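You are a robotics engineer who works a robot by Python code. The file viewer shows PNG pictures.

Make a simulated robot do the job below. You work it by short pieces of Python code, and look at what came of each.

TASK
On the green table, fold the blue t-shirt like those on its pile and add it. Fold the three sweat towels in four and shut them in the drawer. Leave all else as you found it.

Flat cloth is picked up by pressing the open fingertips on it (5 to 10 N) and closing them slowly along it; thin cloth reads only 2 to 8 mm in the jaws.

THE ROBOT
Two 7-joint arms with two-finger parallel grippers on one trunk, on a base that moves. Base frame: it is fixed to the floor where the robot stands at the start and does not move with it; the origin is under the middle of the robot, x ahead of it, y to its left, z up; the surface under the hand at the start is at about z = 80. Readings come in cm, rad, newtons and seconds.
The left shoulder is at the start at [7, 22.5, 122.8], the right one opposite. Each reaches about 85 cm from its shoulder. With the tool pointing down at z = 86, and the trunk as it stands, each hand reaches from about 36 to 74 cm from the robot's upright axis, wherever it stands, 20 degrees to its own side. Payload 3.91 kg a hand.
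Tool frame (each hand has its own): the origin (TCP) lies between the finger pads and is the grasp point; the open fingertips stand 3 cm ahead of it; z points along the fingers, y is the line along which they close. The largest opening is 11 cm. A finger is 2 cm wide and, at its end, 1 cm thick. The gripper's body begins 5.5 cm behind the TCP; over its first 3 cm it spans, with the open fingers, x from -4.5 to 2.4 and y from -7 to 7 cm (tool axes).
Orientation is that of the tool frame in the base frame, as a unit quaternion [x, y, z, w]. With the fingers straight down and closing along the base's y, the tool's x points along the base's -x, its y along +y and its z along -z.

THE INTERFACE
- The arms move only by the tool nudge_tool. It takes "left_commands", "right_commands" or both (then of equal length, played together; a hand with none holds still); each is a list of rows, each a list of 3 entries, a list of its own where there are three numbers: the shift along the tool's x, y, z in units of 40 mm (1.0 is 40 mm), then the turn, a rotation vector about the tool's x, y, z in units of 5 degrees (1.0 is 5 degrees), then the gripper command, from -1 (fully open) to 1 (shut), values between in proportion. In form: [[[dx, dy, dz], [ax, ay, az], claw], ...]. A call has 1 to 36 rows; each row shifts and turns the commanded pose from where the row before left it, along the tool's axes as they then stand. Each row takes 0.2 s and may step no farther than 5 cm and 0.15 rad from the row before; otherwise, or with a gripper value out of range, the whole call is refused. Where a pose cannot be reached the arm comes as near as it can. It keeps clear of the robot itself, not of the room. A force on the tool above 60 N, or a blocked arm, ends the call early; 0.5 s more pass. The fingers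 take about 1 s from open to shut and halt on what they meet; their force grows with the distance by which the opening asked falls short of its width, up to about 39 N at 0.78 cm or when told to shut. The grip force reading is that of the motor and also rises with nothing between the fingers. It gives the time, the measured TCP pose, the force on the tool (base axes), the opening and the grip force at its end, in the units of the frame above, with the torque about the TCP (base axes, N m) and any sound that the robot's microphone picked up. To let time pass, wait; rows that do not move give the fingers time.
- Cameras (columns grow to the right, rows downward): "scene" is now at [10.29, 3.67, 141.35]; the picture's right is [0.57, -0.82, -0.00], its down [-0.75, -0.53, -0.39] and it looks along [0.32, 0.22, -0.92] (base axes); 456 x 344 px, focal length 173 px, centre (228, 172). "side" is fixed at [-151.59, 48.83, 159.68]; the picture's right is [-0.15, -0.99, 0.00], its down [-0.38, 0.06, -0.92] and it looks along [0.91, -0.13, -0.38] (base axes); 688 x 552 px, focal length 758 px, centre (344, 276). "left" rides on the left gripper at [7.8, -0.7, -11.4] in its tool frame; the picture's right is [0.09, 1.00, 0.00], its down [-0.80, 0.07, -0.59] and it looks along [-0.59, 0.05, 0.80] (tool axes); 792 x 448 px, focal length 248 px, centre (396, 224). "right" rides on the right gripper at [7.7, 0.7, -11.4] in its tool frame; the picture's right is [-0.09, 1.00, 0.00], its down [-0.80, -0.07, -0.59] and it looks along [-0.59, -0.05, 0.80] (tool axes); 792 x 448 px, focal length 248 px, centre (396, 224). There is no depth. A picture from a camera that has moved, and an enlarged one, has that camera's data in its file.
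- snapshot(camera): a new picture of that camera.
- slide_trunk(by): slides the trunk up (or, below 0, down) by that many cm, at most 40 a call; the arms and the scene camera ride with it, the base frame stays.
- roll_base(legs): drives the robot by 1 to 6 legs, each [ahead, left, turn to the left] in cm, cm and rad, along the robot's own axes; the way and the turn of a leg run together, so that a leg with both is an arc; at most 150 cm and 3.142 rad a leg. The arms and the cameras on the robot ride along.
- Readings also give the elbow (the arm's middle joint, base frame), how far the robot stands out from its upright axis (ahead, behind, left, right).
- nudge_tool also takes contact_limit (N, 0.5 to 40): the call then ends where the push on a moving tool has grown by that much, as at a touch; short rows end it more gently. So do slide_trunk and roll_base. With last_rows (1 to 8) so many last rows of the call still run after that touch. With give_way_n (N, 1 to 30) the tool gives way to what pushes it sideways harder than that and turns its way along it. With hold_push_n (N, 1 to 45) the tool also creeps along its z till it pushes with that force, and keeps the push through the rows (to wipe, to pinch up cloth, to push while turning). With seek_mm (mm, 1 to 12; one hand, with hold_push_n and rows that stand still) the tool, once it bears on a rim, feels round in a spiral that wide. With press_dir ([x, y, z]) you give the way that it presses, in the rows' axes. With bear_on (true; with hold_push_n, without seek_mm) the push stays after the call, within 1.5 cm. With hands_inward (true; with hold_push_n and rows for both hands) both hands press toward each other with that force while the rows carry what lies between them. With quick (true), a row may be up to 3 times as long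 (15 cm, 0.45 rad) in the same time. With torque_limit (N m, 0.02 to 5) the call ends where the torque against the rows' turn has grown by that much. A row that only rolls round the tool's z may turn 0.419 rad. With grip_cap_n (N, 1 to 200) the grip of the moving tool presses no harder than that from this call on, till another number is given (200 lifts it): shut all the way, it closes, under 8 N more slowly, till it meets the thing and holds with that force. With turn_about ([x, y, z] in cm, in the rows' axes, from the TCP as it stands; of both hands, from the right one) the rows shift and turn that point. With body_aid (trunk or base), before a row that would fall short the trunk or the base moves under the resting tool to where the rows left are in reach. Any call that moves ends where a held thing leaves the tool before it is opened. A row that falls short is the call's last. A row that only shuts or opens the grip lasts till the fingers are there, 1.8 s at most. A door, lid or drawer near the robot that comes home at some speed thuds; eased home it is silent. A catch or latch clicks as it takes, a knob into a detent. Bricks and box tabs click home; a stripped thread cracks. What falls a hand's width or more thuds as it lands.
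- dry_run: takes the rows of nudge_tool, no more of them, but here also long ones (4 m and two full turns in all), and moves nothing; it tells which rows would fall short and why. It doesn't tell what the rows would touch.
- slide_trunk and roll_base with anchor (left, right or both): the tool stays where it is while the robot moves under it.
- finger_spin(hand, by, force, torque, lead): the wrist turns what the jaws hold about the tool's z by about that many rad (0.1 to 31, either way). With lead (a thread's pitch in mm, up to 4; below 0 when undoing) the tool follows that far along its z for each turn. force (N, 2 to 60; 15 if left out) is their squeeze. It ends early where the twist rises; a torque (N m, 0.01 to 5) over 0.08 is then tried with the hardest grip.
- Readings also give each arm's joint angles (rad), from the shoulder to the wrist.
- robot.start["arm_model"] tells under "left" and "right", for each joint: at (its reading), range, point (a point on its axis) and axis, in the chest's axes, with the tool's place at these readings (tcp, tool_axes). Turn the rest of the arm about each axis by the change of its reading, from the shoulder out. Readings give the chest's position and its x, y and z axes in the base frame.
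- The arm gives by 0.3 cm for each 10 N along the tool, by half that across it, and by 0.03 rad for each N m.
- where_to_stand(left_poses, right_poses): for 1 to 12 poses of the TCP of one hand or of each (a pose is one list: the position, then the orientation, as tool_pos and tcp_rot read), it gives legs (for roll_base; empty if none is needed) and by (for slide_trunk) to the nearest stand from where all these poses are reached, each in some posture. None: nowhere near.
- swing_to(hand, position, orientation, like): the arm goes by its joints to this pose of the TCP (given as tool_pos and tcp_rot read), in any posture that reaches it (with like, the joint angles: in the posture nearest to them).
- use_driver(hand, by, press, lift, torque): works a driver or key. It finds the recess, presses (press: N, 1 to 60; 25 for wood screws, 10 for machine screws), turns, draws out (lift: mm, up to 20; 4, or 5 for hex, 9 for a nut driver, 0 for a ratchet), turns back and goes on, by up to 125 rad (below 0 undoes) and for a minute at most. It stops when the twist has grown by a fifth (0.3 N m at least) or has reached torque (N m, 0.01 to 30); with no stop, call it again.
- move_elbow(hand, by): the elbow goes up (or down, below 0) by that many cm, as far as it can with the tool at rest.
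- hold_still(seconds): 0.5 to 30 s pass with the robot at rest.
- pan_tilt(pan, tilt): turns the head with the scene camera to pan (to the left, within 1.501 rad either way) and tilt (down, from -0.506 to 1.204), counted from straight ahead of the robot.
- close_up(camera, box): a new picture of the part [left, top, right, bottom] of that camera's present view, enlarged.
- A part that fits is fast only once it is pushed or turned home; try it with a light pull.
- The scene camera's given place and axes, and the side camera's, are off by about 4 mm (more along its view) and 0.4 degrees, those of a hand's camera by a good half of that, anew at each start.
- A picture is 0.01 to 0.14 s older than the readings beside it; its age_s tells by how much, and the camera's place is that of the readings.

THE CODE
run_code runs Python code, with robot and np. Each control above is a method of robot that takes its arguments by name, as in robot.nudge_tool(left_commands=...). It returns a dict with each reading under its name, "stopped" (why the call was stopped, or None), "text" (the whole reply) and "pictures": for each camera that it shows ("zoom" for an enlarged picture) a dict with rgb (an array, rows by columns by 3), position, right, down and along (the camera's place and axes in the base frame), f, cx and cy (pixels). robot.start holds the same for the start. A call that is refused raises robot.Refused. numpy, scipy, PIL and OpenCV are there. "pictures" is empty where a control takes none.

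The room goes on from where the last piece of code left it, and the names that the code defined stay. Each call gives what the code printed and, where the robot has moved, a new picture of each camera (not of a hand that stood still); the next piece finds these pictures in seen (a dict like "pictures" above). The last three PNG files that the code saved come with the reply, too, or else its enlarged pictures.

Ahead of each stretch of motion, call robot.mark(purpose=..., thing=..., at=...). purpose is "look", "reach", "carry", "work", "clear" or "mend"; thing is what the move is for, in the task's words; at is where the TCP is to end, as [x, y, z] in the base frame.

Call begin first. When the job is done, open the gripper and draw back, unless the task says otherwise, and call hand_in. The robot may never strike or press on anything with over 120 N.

Request:
begin()

```text
The code runs in /workdir/runs/start0.
time: 0.0
left_tool_pos: [34.09, 39.68, 90.46]
left_tcp_rot: [0.0, 1.0, 0.0, -0.001]
left_ft_force: [0.0, -0.5, 0.8]
left_ft_torque: [0.0, -0.02, -0.02]
left_finger_gap: 11.02
left_finger_force: 0.0
left_joint angles: [-0.258, 1.522, 0.08, 2.082, -1.438, -0.131, 2.065]
left_elbow: [8.44, 52.56, 120.84]
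right_tool_pos: [37.59, 3.14, 83.36]
right_tcp_rot: [-0.001, 1.0, 0.001, -0.002]
right_ft_force: [0.8, -0.2, 0.2]
right_ft_torque: [0.02, 0.01, -0.04]
right_finger_gap: 11.01
right_finger_force: 0.0
right_joint angles: [1.243, 0.168, -1.639, 1.625, -1.461, -0.33, 3.018]
right_elbow: [35.27, -25.52, 113.22]
trunk travel left (down, up): [-72.3, 21.7]
robot x, y, heading: [0.28, -0.41, 0.002]
stands out: [45.3, 26.5, 59.5, 30.9]
chest position: [0.37, 0.26, 122.7]
chest axes: [[1.0, 0.0, -0.0033], [0.0, 1.0, -0.002], [0.0033, 0.002, 1.0]]
head pan, tilt: [0.611, 1.168]
at 0 s; pictures: scene, right, left, side
```

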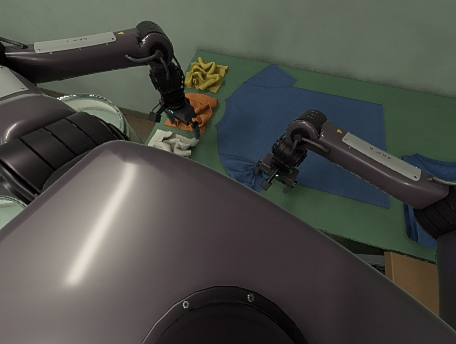

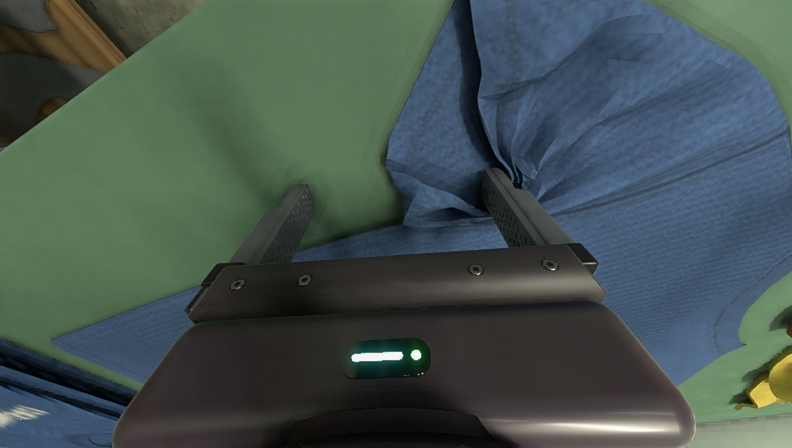

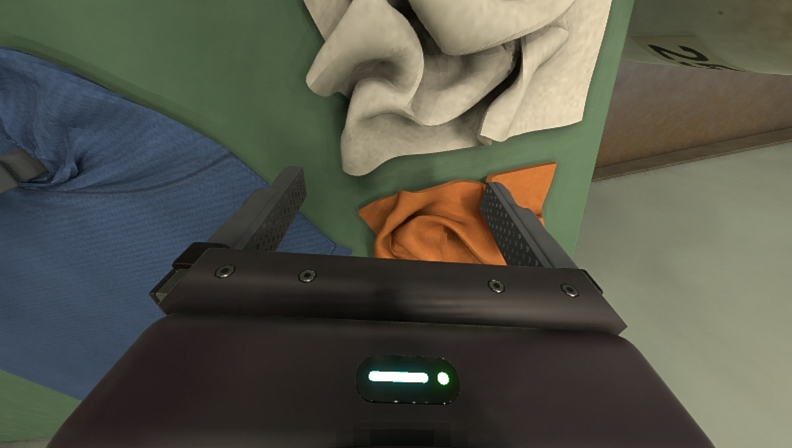

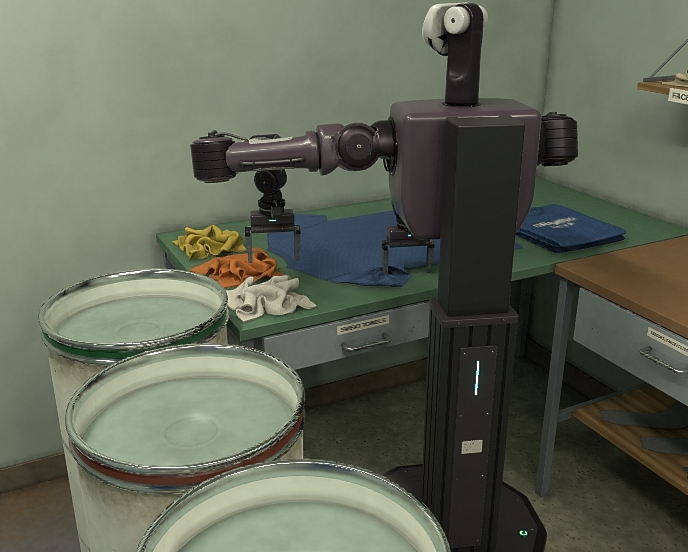

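```python
import json
print(robot.start.keys())
print({k:v for k,v in robot.start.items() if k not in('pictures',)})
from PIL import Image
def save(p,name): Image.fromarray(p['rgb']).save(name)
r=robot.close_up(camera='side',box=[150,170,430,380]); save(r['pictures']['zoom'],'a.png')
r=robot.close_up(camera='side',box=[480,170,688,340]); save(r['pictures']['zoom'],'b.png')
r=robot.close_up(camera='scene',box=[130,30,456,290]); save(r['pictures']['zoom'],'c.png')
print({k:v for k,v in r['pictures']['zoom'].items() if k!='rgb'}, r['pictures']['zoom']['rgb'].shape)
```

```text
dict_keys(['stopped', 'text', 'time', 'left_tool_pos', 'left_tcp_rot', 'left_ft_force', 'left_ft_torque', 'left_finger_gap', 'left_finger_force', 'left_joint angles', 'left_elbow', 'right_tool_pos', 'right_tcp_rot', 'right_ft_force', 'right_ft_torque', 'right_finger_gap', 'right_finger_force', 'right_joint angles', 'right_elbow', 'trunk travel left (down, up)', 'robot x, y, heading', 'stands out', 'chest position', 'chest axes', 'head pan, tilt', 'pictures', 'arm_model'])
{'stopped': None, 'text': 'time: 0.0\nleft_tool_pos: [34.09, 39.68, 90.46]\nleft_tcp_rot: [0.0, 1.0, 0.0, -0.001]\nleft_ft_force: [0.0, -0.5, 0.8]\nleft_ft_torque: [0.0, -0.02, -0.02]\nleft_finger_gap: 11.02\nleft_finger_force: 0.0\nleft_joint angles: [-0.258, 1.522, 0.08, 2.082, -1.438, -0.131, 2.065]\nleft_elbow: [8.44, 52.56, 120.84]\nright_tool_pos: [37.59, 3.14, 83.36]\nright_tcp_rot: [-0.001, 1.0, 0.001, -0.002]\nright_ft_force: [0.8, -0.2, 0.2]\nright_ft_torque: [0.02, 0.01, -0.04]\nright_finger_gap: 11.01\nright_finger_force: 0.0\nright_joint angles: [1.243, 0.168, -1.639, 1.625, -1.461, -0.33, 3.018]\nright_elbow: [35.27, -25.52, 113.22]\ntrunk travel left (down, up): [-72.3, 21.7]\nrobot x, y, heading: [0.28, -0.41, 0.002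]\nstands out: [45.3, 26.5, 59.5, 30.9]\nchest position: [0.37, 0.26, 122.7]\nchest axes: [[1.0, 0.0, -0.0033], [0.0, 1.0, -0.002], [0.0033, 0.002, 1.0]]\nhead pan, tilt: [0.611, 1.168]', 'time': 0.0, 'left_tool_pos': [34.09, 39.68, 90.46], 'left_tcp_rot': [0.0, 1.0, 0.0, -0.001], 'left_ft_force': [0.0, -0.5, 0.8], 'left_ft_torque': [0.0, -0.02, -0.02], 'left_finger_gap': 11.02, 'left_finger_force': 0.0, 'left_joint angles': [-0.258, 1.522, 0.08, 2.082, -1.438, -0.131, 2.065], 'left_elbow': [8.44, 52.56, 120.84], 'right_tool_pos': [37.59, 3.14, 83.36], 'right_tcp_rot': [-0.001, 1.0, 0.001, -0.002], 'right_ft_force': [0.8, -0.2, 0.2], 'right_ft_torque': [0.02, 0.01, -0.04], 'right_finger_gap': 11.01, 'right_finger_force': 0.0, 'right_joint angles': [1.243, 0.168, -1.639, 1.625, -1.461, -0.33, 3.018], 'right_elbow': [35.27, -25.52, 113.22], 'trunk travel left (down, up)': [-72.3, 21.7], 'robot x, y, heading': [0.28, -0.41, 0.002], 'stands out': [45.3, 26.5, 59.5, 30.9], 'chest position': [0.37, 0.26, 122.7], 'chest axes': [[1.0, 0.0, -0.0033], [0.0, 1.0, -0.002], [0.0033, 0.002, 1.0]], 'head pan, tilt': [0.611, 1.168], 'arm_model': {'left': {'at': [-0.25761, 1.52123, 0.07994, 2.08218, -1.43763, -0.13055, 2.06525], 'range': [[-1.15192, 2.96706], [-0.40143, 2.56563], [-2.56563, 2.56563], [0.03491, 2.51327], [-1.46608, 1.46608], [-2.00713, 2.00713], [-3.00197, 3.00197]], 'point': [[6.59, 15.25, 0.07], [6.59, 22.25, 0.09], [6.48, 31.24, -0.33], [8.18, 52.23, -1.64], [33.78, 40.15, -5.56], [33.35, 39.31, -13.0], [33.38, 39.33, -18.5]], 'axis': [[0.0, -1.0, -0.002], [0.9678, 0.0005, -0.2516], [0.0125, -0.9989, 0.0459], [-0.1733, -0.0473, -0.9837], [-0.4711, -0.8732, 0.125], [-0.8802, 0.4745, -0.0027], [-0.0048, -0.0033, 1.0]], 'slides': [False, False, False, False, False, False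, False], 'tcp': [33.44, 39.38, -32.0], 'tool_axes': [[-1.0, 0.0, -0.0048], [0.0, 1.0, 0.0033], [0.0048, 0.0033, -1.0]]}, 'right': {'at': [1.24285, 0.16738, -1.63799, 1.6242, -1.46154, -0.32987, 3.01767], 'range': [[-1.15192, 2.96706], [-0.40143, 2.56563], [-2.56563, 2.56563], [0.03491, 2.51327], [-1.46608, 1.46608], [-2.00713, 2.00713], [-3.00197, 3.00197]], 'point': [[6.59, -15.75, 0.01], [6.59, -22.75, 0.0], [15.0, -24.24, -2.84], [34.9, -25.76, -9.68], [39.23, 2.27, -13.1], [36.85, 2.6, -20.21], [36.87, 2.63, -25.71]], 'axis': [[0.0, -1.0, -0.002], [-0.3189, 0.0019, -0.9478], [0.9345, -0.166, -0.3148], [0.3288, 0.0644, 0.9422], [0.9405, -0.1132, -0.3204], [0.1214, 0.9926, 0.0055], [0.0044, 0.005, -1.0]], 'slides': [False, False, False, False, False, False, False], 'tcp': [36.93, 2.7, -39.21], 'tool_axes': [[-1.0, -0.0023, -0.0044], [-0.0023, 1.0, 0.005], [0.0044, 0.005, -1.0]]}}}
{'position': array([ 10.28,   3.67, 141.35]), 'right': array([ 5.742e-01, -8.187e-01, -3.000e-04]), 'down': array([-0.7541, -0.5288, -0.3894]), 'along': array([ 0.3186,  0.2238, -0.9211]), 'f': 229.0, 'cx': 154.3, 'cy': 187.9, 'age_s': 0.031} (344, 456, 3)
at 0 s; pictures: a.png, b.png, c.png
```

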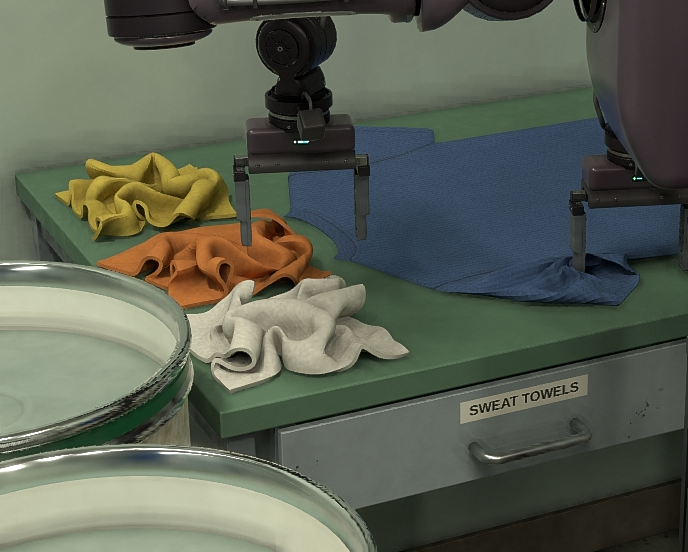

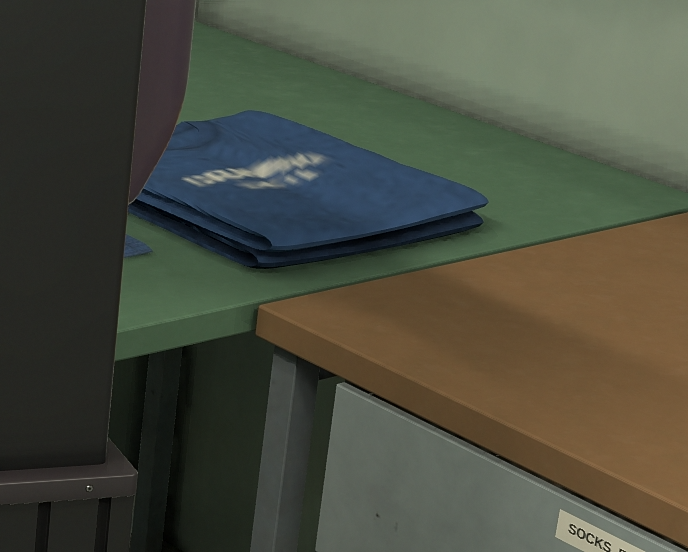

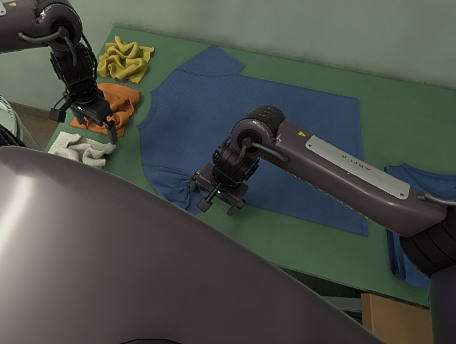

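```python
import cv2
from scipy.spatial.transform import Rotation as Rot
from PIL import ImageDraw
def ray(p,u,v):
    d=np.array(p['along'])+np.array(p['right'])*(u-p['cx'])/p['f']+np.array(p['down'])*(v-p['cy'])/p['f']
    return np.array(p['position'],float),d
def onz(p,u,v,z=80.0):
    o,d=ray(p,u,v); return o+d*(z-o[2])/d[2]
def proj(p,X):
    X=np.asarray(X,float)-np.array(p['position'])
    zz=X@np.array(p['along'])
    return np.stack([p['cx']+p['f']*(X@np.array(p['right']))/zz,p['cy']+p['f']*(X@np.array(p['down']))/zz],-1),zz
def ortho_base(p,xr,yr,z=80,s=6):
    # picture up = +x, picture left = +y
    xs=np.arange(xr[1],xr[0],-1/s); ys=np.arange(yr[1],yr[0],-1/s)
    X,Y=np.meshgrid(xs,ys,indexing='ij')
    uv,zz=proj(p,np.stack([X,Y,np.full_like(X,z)],-1))
    uv[zz<=0]=-10
    im=cv2.remap(p['rgb'],uv[...,0].astype('f4'),uv[...,1].astype('f4'),cv2.INTER_CUBIC)
    I=Image.fromarray(im);d=ImageDraw.Draw(I)
    for x in range(int(np.ceil(xr[0]/10))*10,int(xr[1])+1,10):
        r=(xr[1]-x)*s; d.line([(0,r),(8,r)],fill='white'); d.text((10,r-5),str(x),fill='white')
        for y in range(int(np.ceil(yr[0]/10))*10,int(yr[1])+1,10):
            c=(yr[1]-y)*s; d.line([(c-2,r),(c+2,r)],fill='red');d.line([(c,r-2),(c,r+2)],fill='red')
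    for y in range(int(np.ceil(yr[0]/10))*10,int(yr[1])+1,10):
        c=(yr[1]-y)*s; d.text((c-5,2),str(y),fill='white')
    return I
S=robot.start['pictures']
ortho_base(S['scene'],(-30,130),(-90,90),s=5).save('a.png')
ortho_base(S['side'],(-30,130),(-90,90),s=5).save('b.png')
```

```text
at 0 s; pictures: a.png, b.png
```

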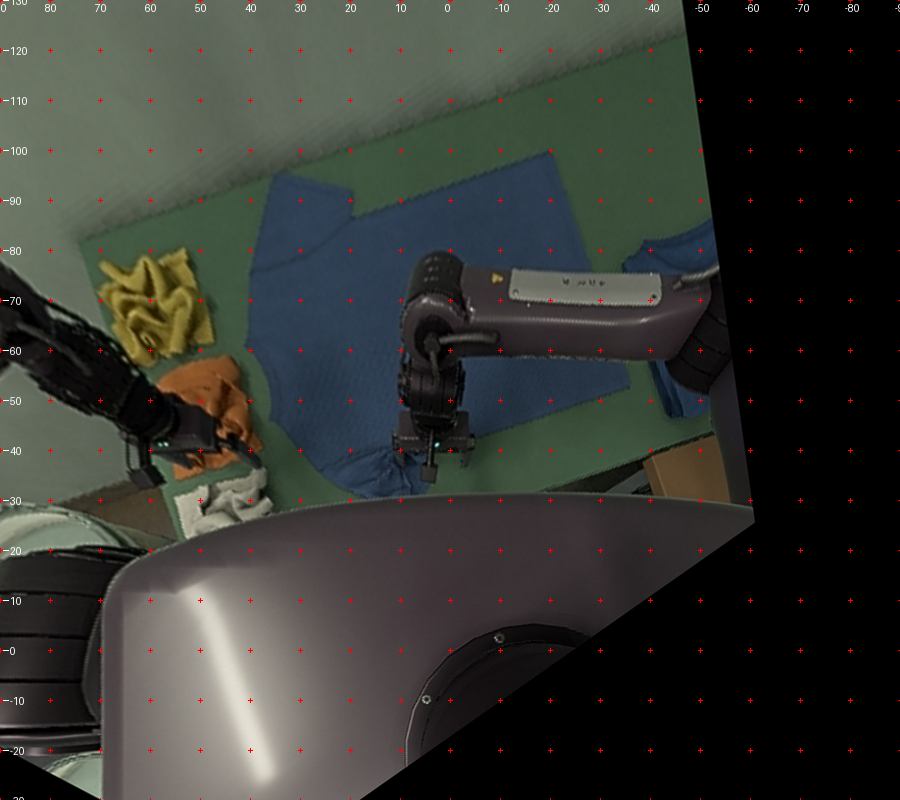

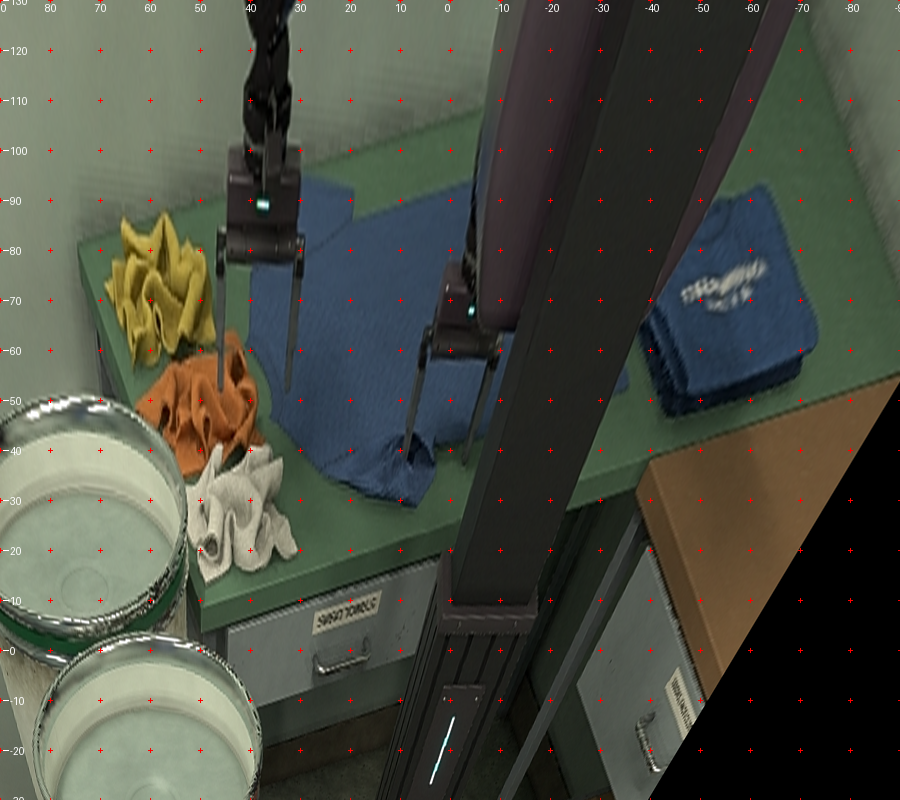

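```python
r=robot.close_up(camera='side',box=[505,180,635,284]); save(r['pictures']['zoom'],'a.png'); pile_side=r['pictures']['zoom']
r=robot.close_up(camera='side',box=[330,400,600,552]); save(r['pictures']['zoom'],'b.png')
robot.mark(purpose='look',thing='the pile of t-shirts',at=[37.6,3.1,83.4])
r=robot.pan_tilt(pan=-0.45,tilt=0.95)
print(r['text'])
```

```text
time: 1.9
left_tool_pos: [34.12, 39.67, 90.43]
left_tcp_rot: [0.0, 1.0, -0.001, -0.002]
left_ft_force: [-0.6, 0.9, 1.2]
left_ft_torque: [0.02, 0.02, 0.02]
left_finger_gap: 11.02
left_finger_force: 0.0
left_joint angles: [-0.25, 1.536, 0.061, 2.082, -1.422, -0.122, 2.068]
left_elbow: [8.89, 52.42, 121.45]
right_tool_pos: [37.61, 3.18, 83.4]
right_tcp_rot: [-0.001, 1.0, 0.0, -0.002]
right_ft_force: [-0.4, -0.7, -0.7]
right_ft_torque: [0.01, -0.03, -0.02]
right_finger_gap: 11.01
right_finger_force: 0.1
right_joint angles: [1.244, 0.166, -1.637, 1.621, -1.463, -0.328, 3.018]
right_elbow: [35.27, -25.52, 113.22]
trunk travel left (down, up): [-72.3, 21.7]
robot x, y, heading: [0.28, -0.41, 0.002]
stands out: [45.3, 26.5, 59.4, 30.8]
chest position: [0.37, 0.25, 122.7]
chest axes: [[1.0, 0.0, -0.0034], [0.0, 1.0, -0.002], [0.0034, 0.002, 1.0]]
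head pan, tilt: [-0.449, 0.951]
at 2 s; pictures: scene, side, a.png, b.png
```

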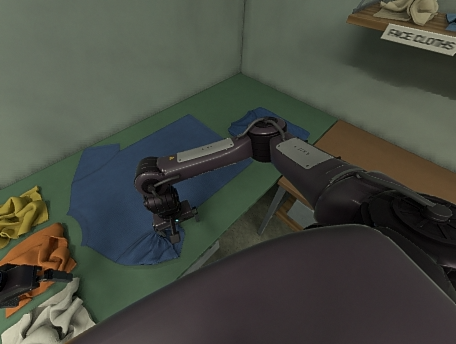

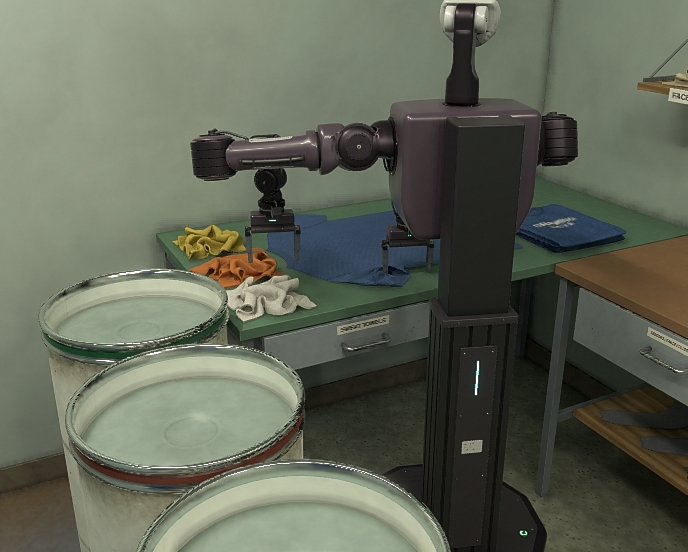

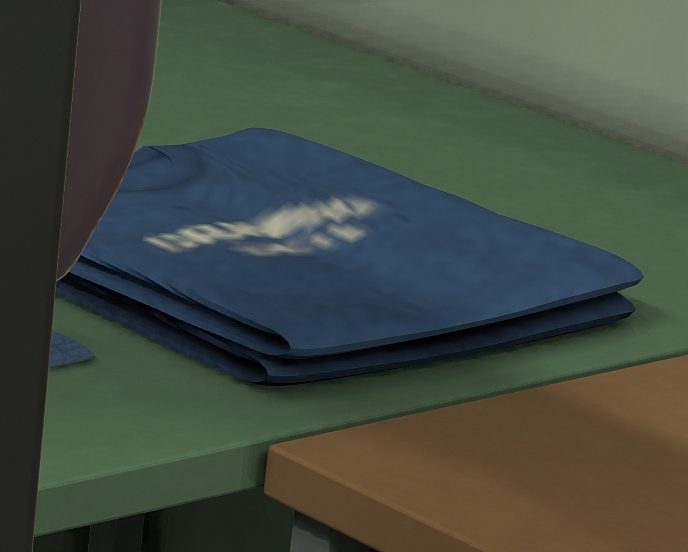

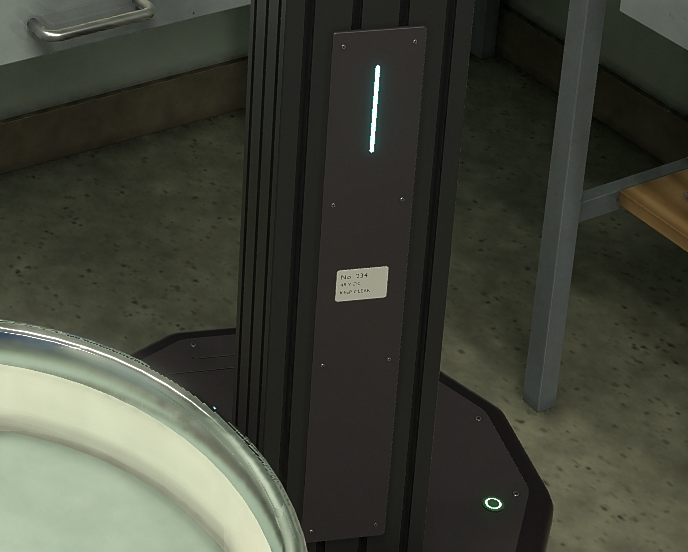

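```python
TH=np.radians(18.7)
ORG=np.array([10.0,49.5])
def Rz(a): return np.array([[np.cos(a),-np.sin(a),0],[np.sin(a),np.cos(a),0],[0,0,1]])
def T2B(P):
    P=np.asarray(P,float); Q=P@Rz(TH).T; Q=Q.copy(); Q[...,0]+=ORG[0]; Q[...,1]+=ORG[1]; return Q
def B2T(P):
    P=np.array(P,float); P[...,0]-=ORG[0]; P[...,1]-=ORG[1]; return P@Rz(TH)
def ortho(ps,ur,vr,z=80,s=6,grid=10,raw=False):
    if isinstance(ps,dict): ps=[ps]
    us=ur[1]-np.arange(int((ur[1]-ur[0])*s))/s; vs=vr[1]-np.arange(int((vr[1]-vr[0])*s))/s
    U,V=np.meshgrid(us,vs,indexing='ij')
    P=T2B(np.stack([U,V,np.full_like(U,z)],-1))
    out=np.zeros(U.shape+(3,),'u1')
    for p in ps:
        uv,zz=proj(p,P); h,w=p['rgb'].shape[:2]
        uv=uv-0.5
        m=(zz>0)&(uv[...,0]>=0)&(uv[...,0]<=w-1)&(uv[...,1]>=0)&(uv[...,1]<=h-1)
        uv[~m]=0
        im=cv2.remap(p['rgb'],uv[...,0].astype('f4'),uv[...,1].astype('f4'),cv2.INTER_CUBIC)
        out[m]=im[m]
    if raw: return out
    I=Image.fromarray(out);d=ImageDraw.Draw(I)
    for x in np.arange(np.ceil(ur[0]/grid)*grid,ur[1]+.01,grid):
        r=(ur[1]-x)*s; d.text((2,r-5),'%g'%x,fill='white')
        for y in np.arange(np.ceil(vr[0]/grid)*grid,vr[1]+.01,grid):
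            c=(vr[1]-y)*s; d.line([(c-2,r),(c+2,r)],fill='red');d.line([(c,r-2),(c,r+2)],fill='red')
    for y in np.arange(np.ceil(vr[0]/grid)*grid,vr[1]+.01,grid):
        c=(vr[1]-y)*s; d.text((c-8,2),'%g'%y,fill='white')
    return I
def tiles(cam,ur,vr,z=80,zoom=3):
    p=robot.snapshot(camera=cam)['pictures'][cam]
    h,w=p['rgb'].shape[:2]
    U,V=np.meshgrid(np.linspace(*ur,30),np.linspace(*vr,30))
    uv,zz=proj(p,T2B(np.stack([U,V,np.full_like(U,z)],-1)))
    uv=uv[zz>0]; uv=uv[(uv[:,0]>=0)&(uv[:,0]<w)&(uv[:,1]>=0)&(uv[:,1]<h)]
    ps=[p]
    if len(uv)==0: return ps
    tw,th=w/zoom,h/zoom
    x0,y0=uv.min(0);x1,y1=uv.max(0)
    nx=max(1,int(np.ceil((x1-x0)/(tw-3))));ny=max(1,int(np.ceil((y1-y0)/(th-3))))
    for i in range(nx):
        for j in range(ny):
            l=min(max(0,x0-1+i*(tw-3)),w-tw);t=min(max(0,y0-1+j*(th-3)),h-th)
            if not ((uv[:,0]>=l-5)&(uv[:,0]<=l+tw+5)&(uv[:,1]>=t-5)&(uv[:,1]<=t+th+5)).any(): continue
            ps.append(robot.close_up(camera=cam,box=[int(l),int(t),int(l+tw),int(t+th)])['pictures']['zoom'])
    return ps
import time
t0=time.time()
ps=tiles('scene',(-10,85),(-160,5))
print(len(ps),time.time()-t0)
ortho(ps,(-15,85),(-165,10),s=7).save('a.png')
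ps2=tiles('side',(-10,85),(-160,5),zoom=4)
ortho(ps2,(-15,85),(-165,10),s=7).save('b.png')
print(len(ps2),time.time()-t0)
```

```text
9 3.967031717300415
7 10.741843700408936
at 2 s; pictures: a.png, b.png
```

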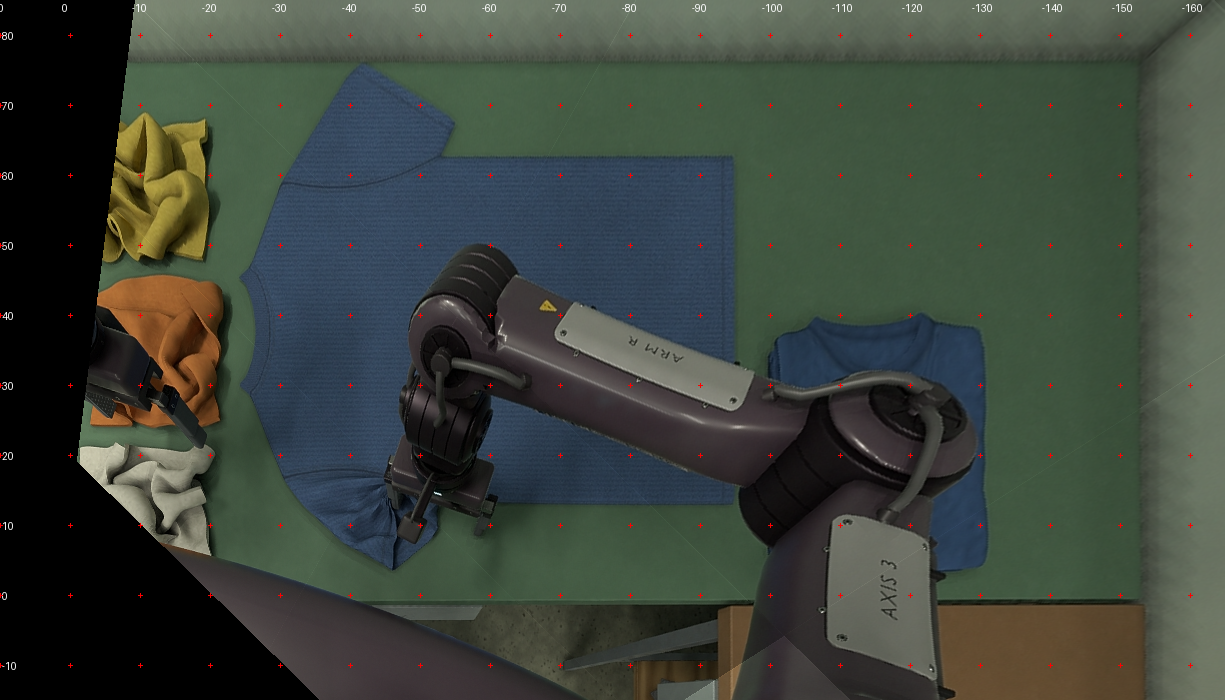

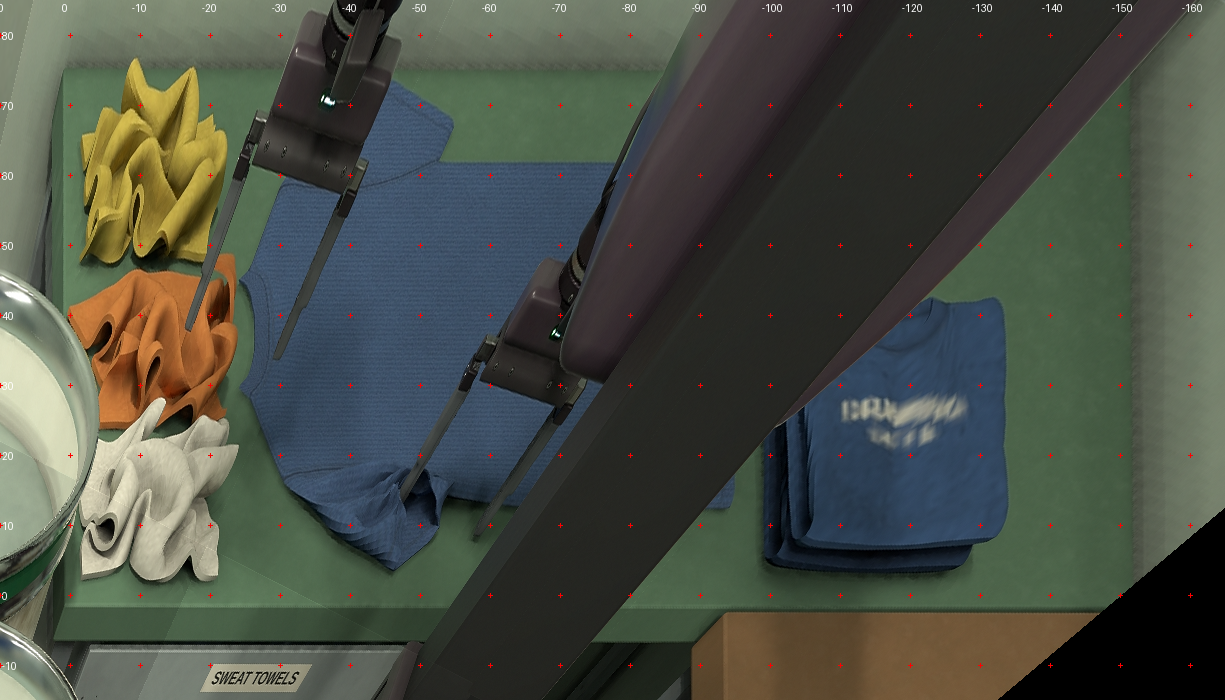

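```python
sd=robot.snapshot(camera='side')['pictures']['side']
def onplane(p,u,v,n,c):
    o,d=ray(p,u,v); n=np.array(n,float); return o+d*(c-o@n)/(d@n)
np.set_printoptions(precision=1,suppress=True)
for nm,(u,v) in dict(led=(476,378),coltop=(478,320),uptop=(486,124),upbot=(478,312),neck=(462,104)).items():
    print(nm,onplane(sd,u,v,[0,1,0],-0.41))
z1=robot.close_up(camera='side',box=[360,80,560,380])['pictures']['zoom']; save(z1,'a.png')
print({k:v for k,v in z1.items() if k!='rgb'})
z2=robot.close_up(camera='side',box=[20,240,400,552])['pictures']['zoom']; save(z2,'b.png')
for z in (84,88,92):
    print(z,[B2T(onz(sd,u,v,z))[:2] for u,v in [(40,315),(229,300),(135,270),(135,352),(66,412),(305,392),(185,346),(185,470),(140,545),(446,530),(290,461)]])
```

```text
led [-14.   -0.4  76. ]
coltop [-12.4  -0.4  89.3]
uptop [ -8.5  -0.4 130.1]
upbot [-12.1  -0.4  91. ]
neck [  8.   -0.4 131.1]
{'position': array([-151.6,   48.8,  159.7]), 'right': array([-0.1, -1. ,  0. ]), 'down': array([-0.4,  0.1, -0.9]), 'along': array([ 0.9, -0.1, -0.4]), 'f': 1395.3, 'cx': 130.6, 'cy': 360.6, 'age_s': 0.062}
84 [array([19.7, 41.6]), array([ 7.8, -0. ]), array([37.5, 15.8]), array([-8.3, 26.2]), array([-25.6,  42.6]), array([-39.1,   1.1]), array([-10.5,  16.1]), array([-52.1,  28.1]), array([-65.8,  38.5]), array([-82.8,  -1.4]), array([-57.6,  12.1])]
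88 [array([10.6, 42.1]), array([-0.7,  2.7]), array([27.4, 17.6]), array([-16. ,  27.5]), array([-32.4,  43. ]), array([-45.1,   3.7]), array([-18.,  18.]), array([-57.4,  29.3]), array([-70.4,  39.2]), array([-86.5,   1.4]), array([-62.6,  14.2])]
92 [array([ 1.4, 42.6]), array([-9.2,  5.4]), array([17.3, 19.5]), array([-23.7,  28.8]), array([-39.1,  43.5]), array([-51.1,   6.4]), array([-25.6,  19.8]), array([-62.8,  30.6]), array([-75. ,  39.9]), array([-90.2,   4.2]), array([-67.7,  16.3])]
at 2 s; pictures: a.png, b.png
```

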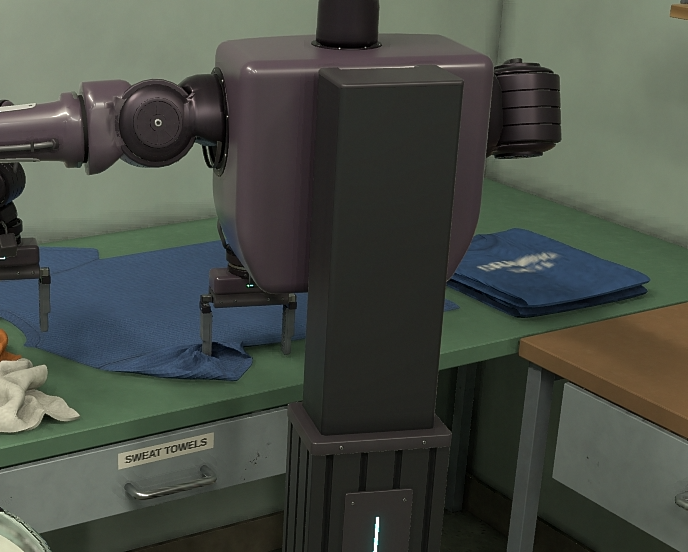

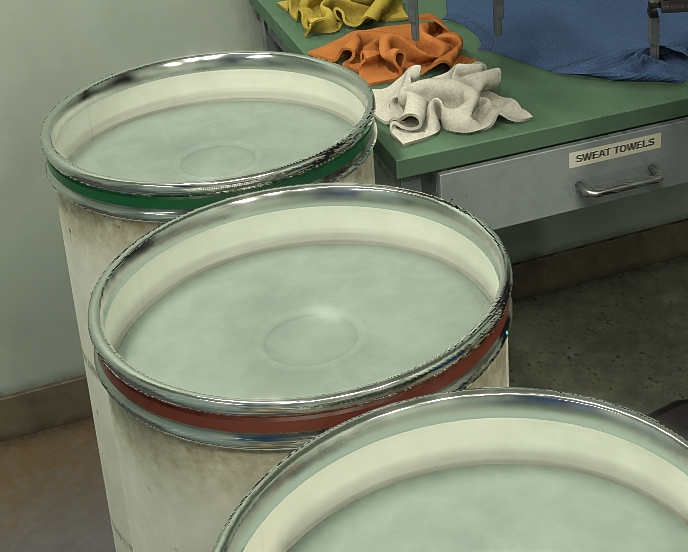

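```python
from scipy.spatial.transform import Slerp
from scipy.optimize import least_squares
np.set_printoptions(precision=2,suppress=True)
AM=robot.start['arm_model']
ST={'r':r}   # last reading
def upd(r):
    if 'left_tool_pos' in r: ST['r']=r
    return r
RT=Rot.from_matrix(Rz(TH))
def pose(h):
    r=ST['r']; return B2T(np.array(r[h+'_tool_pos'])), RT.inv()*Rot.from_quat(r[h+'_tcp_rot'])
def basepose():
    x,y,a=ST['r']['robot x, y, heading']; p=B2T([x,y,0]); return np.array([p[0],p[1],np.degrees(a-TH)])
DOWN=Rot.from_quat([0,1,0,0])
def ori(yaw=0,tilt=0,tdir=None):
    # table frame. yaw 0: camera toward -u, closing along v. tilt: fingers lean toward heading tdir (default: yaw)
    if tdir is None: tdir=yaw
    a=np.radians(tdir); ax=np.array([np.sin(a),-np.cos(a),0])
    return Rot.from_rotvec(ax*np.radians(tilt))*Rot.from_euler('z',yaw,degrees=True)*DOWN
def fk(h,q):
    m=AM[h]; R=np.eye(3); t=np.zeros(3); pts=[]
    for i in range(7):
        p=np.array(m['point'][i]); a=np.array(m['axis'][i]); a=a/np.linalg.norm(a)
        pts.append(R@p+t)
        Ri=Rot.from_rotvec(a*(q[i]-m['at'][i])).as_matrix()
        t=R@(p-Ri@p)+t; R=R@Ri
    return R@np.array(m['tcp'])+t, R@np.array(m['tool_axes']).T, np.array(pts)
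def ik(h,P,R,base,chestz,q0=None,tries=4):
    # P,R in table frame; base=(u,v,heading deg)
    Rb=Rz(np.radians(base[2])); c=np.array([base[0],base[1],chestz])+Rb@np.array([0.1,0.65,0])
    Pc=Rb.T@(np.array(P,float)-c); Rc=Rb.T@R.as_matrix()
    rg=np.array(AM[h]['range']); best=None; rs=np.random.RandomState(0)
    if q0 is None: q0=np.array([0.8,0.8,-0.8 ,1.5,-1.3,0,1.5])
    for k in range(tries):
        s=np.clip(q0+(rs.randn(7)*0.7 if k else 0),rg[:,0]+.021,rg[:,1]-.021)
        def f(q):
            p,Rm,_=fk(h,q); return np.r_[p-Pc,20*Rot.from_matrix(Rm@Rc.T).as_rotvec(),0.01*(q-s)]
        o=least_squares(f,s,bounds=(rg[:,0]+.02,rg[:,1]-.02),max_nfev=60)
        e=np.linalg.norm(o.fun[:6])
        if best is None or e<best[0]: best=(e,o.x,fk(h,o.x)[2]@Rb.T+c)
        if e<0.1: break
    return best
def rows_from(h,poses,start=None):
    p,R=start if start is not None else pose(h); rows=[]
    for P,Q,g in poses:
        d=R.inv().apply(np.array(P)-p)/4.0; a=(R.inv()*Q).as_rotvec()/np.radians(5)
        rows.append([[float(x) for x in d],[float(x) for x in a],float(np.clip(g,-1,1))]); p,R=np.array(P,float),Q
    return rows
def claw(gap): return 1-2*gap/11.0
print(basepose(),pose('left')[0],pose('right')[0])
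print(ori(0,30).apply([0,0,1]),ori(0,0).apply([1,0,0]))
for h in('left','right'):
    q=ST['r'][h+'_joint angles']; print(fk(h,q)[0]+np.array(ST['r']['chest position']))
b=basepose()
for cz in (122.7,132,142):
    for h,P,R in [('left',(3,-47,83),ori(0)),('left',(3,-47,83),ori(-90)),('left',(3,-47,83),ori(90)),('left',(44,-47,85),ori(-90)),('right',(15,-92,83),ori(-90)),('right',(32,-92,85),ori(-90))]:
        e,q,pts=ik(h,P,R,b,cz); print(cz,h,P,round(e,2),q,pts[3])
```

```text
[-25.21 -44.16 -18.59] [ 19.7  -17.04  90.43] [ 11.3  -52.73  83.4 ]
[ 0.5   0.   -0.87] [-1.  0.  0.]
[33.81 39.63 90.64]
[37.38  2.96 83.53]
122.7 left (3, -47, 83) 0.0 [-0.32  0.15 -0.57  2.2  -0.17 -1.85  1.08] [-17.84 -18.82  93.95]
122.7 left (3, -47, 83) 0.0 [ 1.21  0.45 -1.74  2.1  -1.45 -0.44  1.97] [ 16.69 -22.08 112.83]
122.7 left (3, -47, 83) 0.0 [-0.34  0.12 -0.54  2.2  -0.24 -1.86  2.68] [-18.46 -19.38  93.99]
122.7 left (44, -47, 85) 0.03 [ 1.45 -0.05 -2.55  0.31 -1.    0.84  1.01] [ 15.57 -36.5  117.73]
122.7 right (15, -92, 83) 0.0 [ 0.41  0.01  0.41  1.41 -0.63 -1.84  1.48] [-13.29 -72.48  95.91]
122.7 right (32, -92, 85) 0.0 [ 1.17  0.12 -0.03  0.2  -0.34 -1.36  1.48] [ -0.22 -79.55 113.07]
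132 left (3, -47, 83) 0.0 [-0.32  0.16 -0.49  1.94 -0.55 -1.59  1.39] [-17.57 -18.52 103.25]
132 left (3, -47, 83) 0.0 [ 0.68  0.48 -1.42  1.82 -1.45 -0.82  1.55] [  9.01 -18.57 111.  ]
132 left (3, -47, 83) 0.0 [-0.32  0.2  -0.57  1.96 -0.24 -1.59  2.74] [-17.18 -17.36 103.44]
132 left (44, -47, 85) 0.04 [ 1.06 -0.05 -0.03  0.12 -0.   -1.19 -1.18] [ 13.67 -34.77 119.31]
132 right (15, -92, 83) 0.0 [ 0.61  0.48 -0.31  0.89 -1.35 -1.    2.56] [-13.91 -85.21 111.09]
132 right (32, -92, 85) 2.12 [ 1.07  0.07  0.04  0.12 -0.   -1.13  1.17] [ -0.74 -78.   119.55]
142 left (3, -47, 83) 0.0 [ 0.25  0.43 -1.1   1.54 -0.98 -1.06  2.34] [ -0.61 -16.63 115.24]
142 left (3, -47, 83) 0.0 [ 0.59  0.45 -1.53  1.54 -1.   -0.82  1.14] [  6.88 -18.76 119.07]
142 left (3, -47, 83) 0.0 [-0.21  0.25 -0.66  1.63 -0.27 -1.31  2.85] [-13.71 -17.25 113.  ]
142 left (44, -47, 85) 3.87 [ 0.92 -0.05 -0.03  0.12 -0.   -0.93 -1.19] [ 11.68 -33.98 125.5 ]
142 right (15, -92, 83) 0.0 [ 0.72  0.4  -0.66  0.48 -0.95 -0.68  2.3 ] [-10.49 -83.58 122.01]
142 right (32, -92, 85) 5.91 [ 0.93  0.07  0.05  0.12 -0.   -0.89  1.17] [ -2.63 -77.19 125.78]
at 2 s; pictures: none, as the robot has not moved
```

```python
def interp(start,wps,step=3.0,astep=7.0,smooth=False):
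    # wps: list of (P,R,g[,n]); returns dense list
    p,R,g=start; out=[]
    for w in wps:
        P,Q,G=np.array(w[0],float),w[1],w[2]
        n=w[3] if len(w)>3 else max(1,int(np.ceil(max(np.linalg.norm(P-p)/step,np.degrees((R.inv()*Q).magnitude())/astep))))
        rv=(R.inv()*Q).as_rotvec()
        for k in range(1,n+1):
            s=k/n; out.append((p+(P-p)*s,R*Rot.from_rotvec(rv*s),g+(G-g)*s))
        p,R,g=P,Q,G
    return out
def dry(L=None,R=None):
    kw={}
    if L is not None: kw['left_commands']=rows_from('left',L)
    if R is not None: kw['right_commands']=rows_from('right',R)
    try:
        o=robot.dry_run(**kw); return o
    except robot.Refused as e: return {'text':'REFUSED '+str(e)}
o=dry(L=[((8,-36,95),ori(-60),0),((3,-47,90),ori(-90),0),((3,-47,83),ori(-90),0),((24,-47,102),ori(-90),0),((44,-47,85),ori(-90),0)],
      R=[((11.3,-53,92),ori(-10),0),((14,-92,90),ori(90),0),((14,-92,83),ori(90),0),((24,-92,93),ori(90),0),((34,-92,85),ori(90),0)])
print(o)
```

```text
{'stopped': None, 'text': 'left hand would fall short: row 2, 3, 4, 5 (row 2: joint 1, 2 at its end (1 is at the shoulder); short by 6.9 cm and 0.279 rad; another posture of the arm reaches the last pose; with body_aid the robot looks for a place from which the rows are in reach)\nright hand would fall short: row 5 (row 5: joint 3 at its end (1 is at the shoulder); short by 5.4 cm and 0.0 rad; the last pose is in reach with the trunk moved by -5.0 cm; with body_aid the robot looks for a place from which the rows are in reach)', 'left hand would fall short': 'row 2, 3, 4, 5 (row 2: joint 1, 2 at its end (1 is at the shoulder); short by 6.9 cm and 0.279 rad; another posture of the arm reaches the last pose; with body_aid the robot looks for a place from which the rows are in reach)', 'right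 hand would fall short': 'row 5 (row 5: joint 3 at its end (1 is at the shoulder); short by 5.4 cm and 0.0 rad; the last pose is in reach with the trunk moved by -5.0 cm; with body_aid the robot looks for a place from which the rows are in reach)', 'pictures': {}}
at 2 s; pictures: scene, side
```

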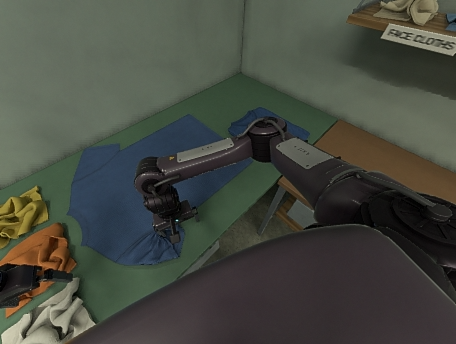

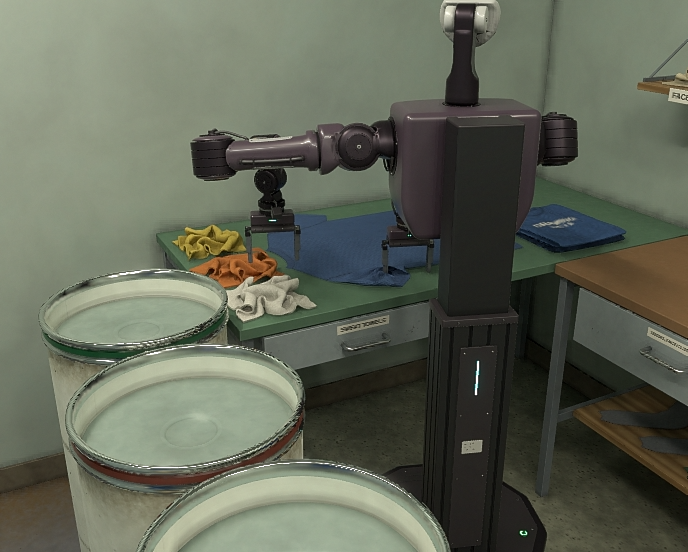

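```python
G={'left':-1.0,'right':-1.0}
def show(r):
    s='t=%.1f stopped=%s base=%s chest=%.1f'%(r['time'],r['stopped'],basepose(),r['chest position'][2])
    for h in('left','right'):
        p,R=pose(h); f=np.array(r[h+'_ft_force'])@Rz(TH); z=R.apply([0,0,1]); x=R.apply([-1,0,0])
        s+='\n %s p=%s yaw=%.0f z=%s F=%s gap=%.2f gf=%.1f q=%s elb=%s'%(h,p,np.degrees(np.arctan2(x[1],x[0])),z,f,r[h+'_finger_gap'],r[h+'_finger_force'],np.array(r[h+'_joint angles']),B2T(r[h+'_elbow']))
    known=('time','left_','right_','trunk travel','robot x','stands out','chest','head pan')
    for l in r['text'].split('\n'):
        if not l.startswith(known): s+='\n  >'+l
    print(s)
def run(L=None,R=None,verbose=True,**kw):
    # L,R dense lists of (P,Rot,g)
    if L is not None and R is not None:
        n=max(len(L),len(R)); L=L+[L[-1]]*(n-len(L)); R=R+[R[-1]]*(n-len(R))
    n=len(L if L is not None else R)
    assert n<=36,n
    a={}
    if L is not None: a['left_commands']=rows_from('left',L); G['left']=L[-1][2]
    if R is not None: a['right_commands']=rows_from('right',R); G['right']=R[-1][2]
    r=upd(robot.nudge_tool(**a,**kw))
    if verbose: show(r)
    return r
def cur(h): p,R=pose(h); return (p,R,G[h])
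def mark(purpose,thing,P): robot.mark(purpose=purpose,thing=thing,at=[float(x) for x in T2B(np.array(P,float))])
p,R,g=cur('right')
mark('clear','blue t-shirt',p+[0,0,9])
r=run(R=interp(cur('right'),[(p+[0,0,9],R,-1)],step=2))
ps=tiles('scene',(-5,40),(-70,-20))
ortho(ps,(-10,45),(-75,-15),s=14,grid=5).save('a.png')
```

```text
t=3.3 stopped=None base=[-25.21 -44.16 -18.59] chest=122.9
 left p=[ 19.71 -17.05  90.44] yaw=-19 z=[-0. -0. -1.] F=[-0.1  -0.28 -0.7 ] gap=11.02 gf=0.1 q=[-0.21  1.52  0.03  2.08 -1.43 -0.13  2.06] elb=[ -0.21   3.26 121.47]
 right p=[ 11.27 -52.94  84.15] yaw=-18 z=[-0.    0.01 -1.  ] F=[ 0.19 -0.38  0.4 ] gap=11.01 gf=0.0 q=[ 1.25  0.17 -1.62  1.63 -1.47 -0.32  3.01] elb=[ -0.03 -79.62 113.38]
  >right hand out of reach, approached as far as the arm can: row 1 (row 1: joint 5, 7 at its end (1 is at the shoulder); short by 1.1 cm and 0.017 rad)
  >right joints allow a turn about the tool's z of: [0.0, -6.283]
at 3 s; pictures: scene, right, side, a.png
```

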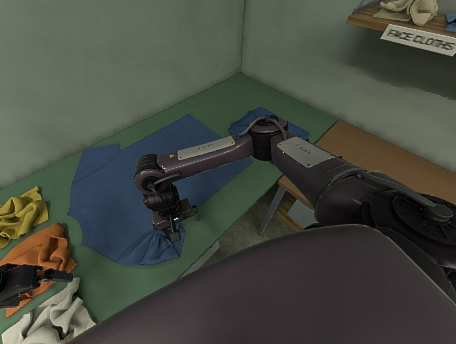

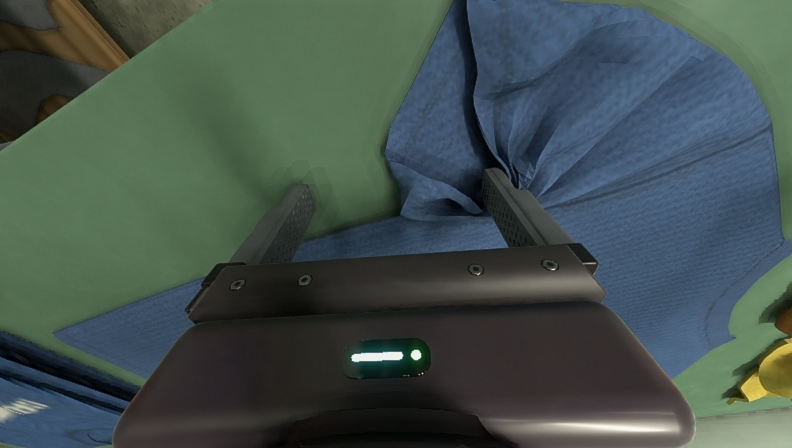

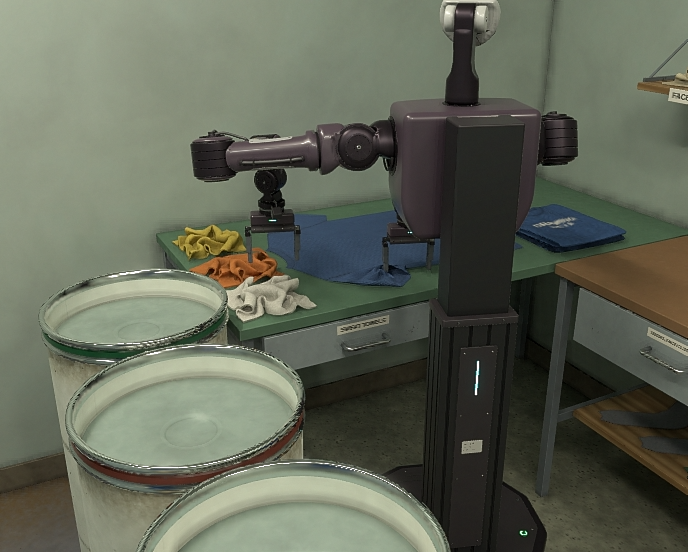

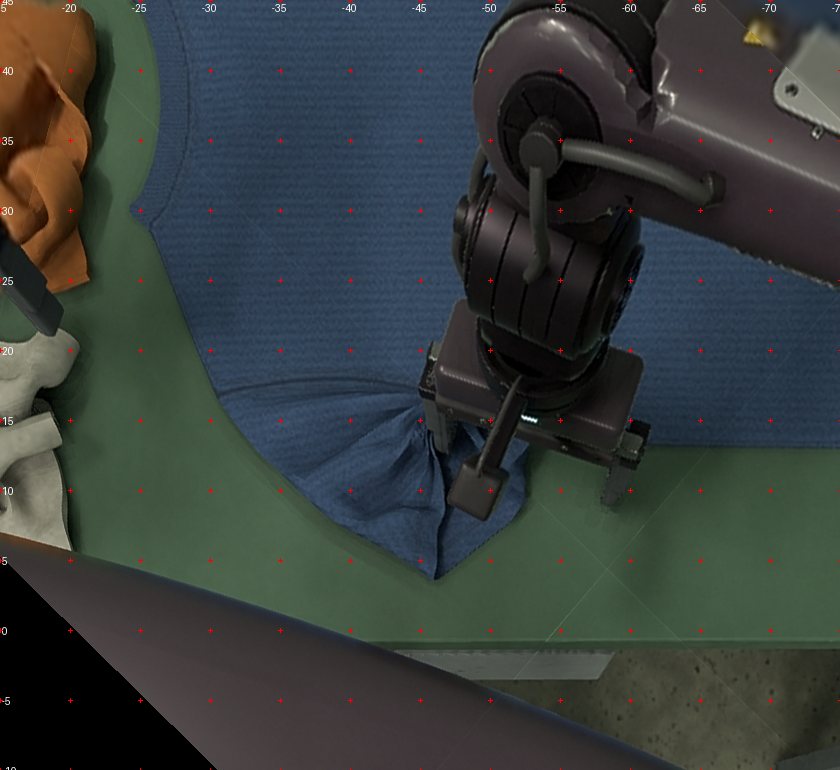

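```python
z=robot.close_up(camera='right',box=[420,110,640,260])['pictures']['zoom']; save(z,'a.png')
z=robot.close_up(camera='side',box=[335,225,455,305])['pictures']['zoom']; save(z,'b.png')
p,R,g=cur('right')
for yaw,tilt in ((-18,10),(0,0),(-35,0),(0,10),(10,10)):
    print(yaw,tilt,dry(R=interp(cur('right'),[(p+[0,0,8],ori(yaw,tilt),-1)],step=2))['text'])
```

```text
-18 10 right hand would fall short: row 1, 2, 3, 4 (row 1: joint 5, 7 at its end (1 is at the shoulder); short by 2.0 cm and 0.052 rad; another posture of the arm reaches the last pose; with body_aid the robot looks for a place from which the rows are in reach)
0 0 every row is in reach
-35 0 right hand would fall short: row 1, 2, 3, 4 (row 1: joint 5, 7 at its end (1 is at the shoulder); short by 2.0 cm and 0.07 rad; another posture of the arm reaches the last pose; with body_aid the robot looks for a place from which the rows are in reach)
0 10 every row is in reach
10 10 every row is in reach
at 3 s; pictures: scene, side, a.png, b.png
```

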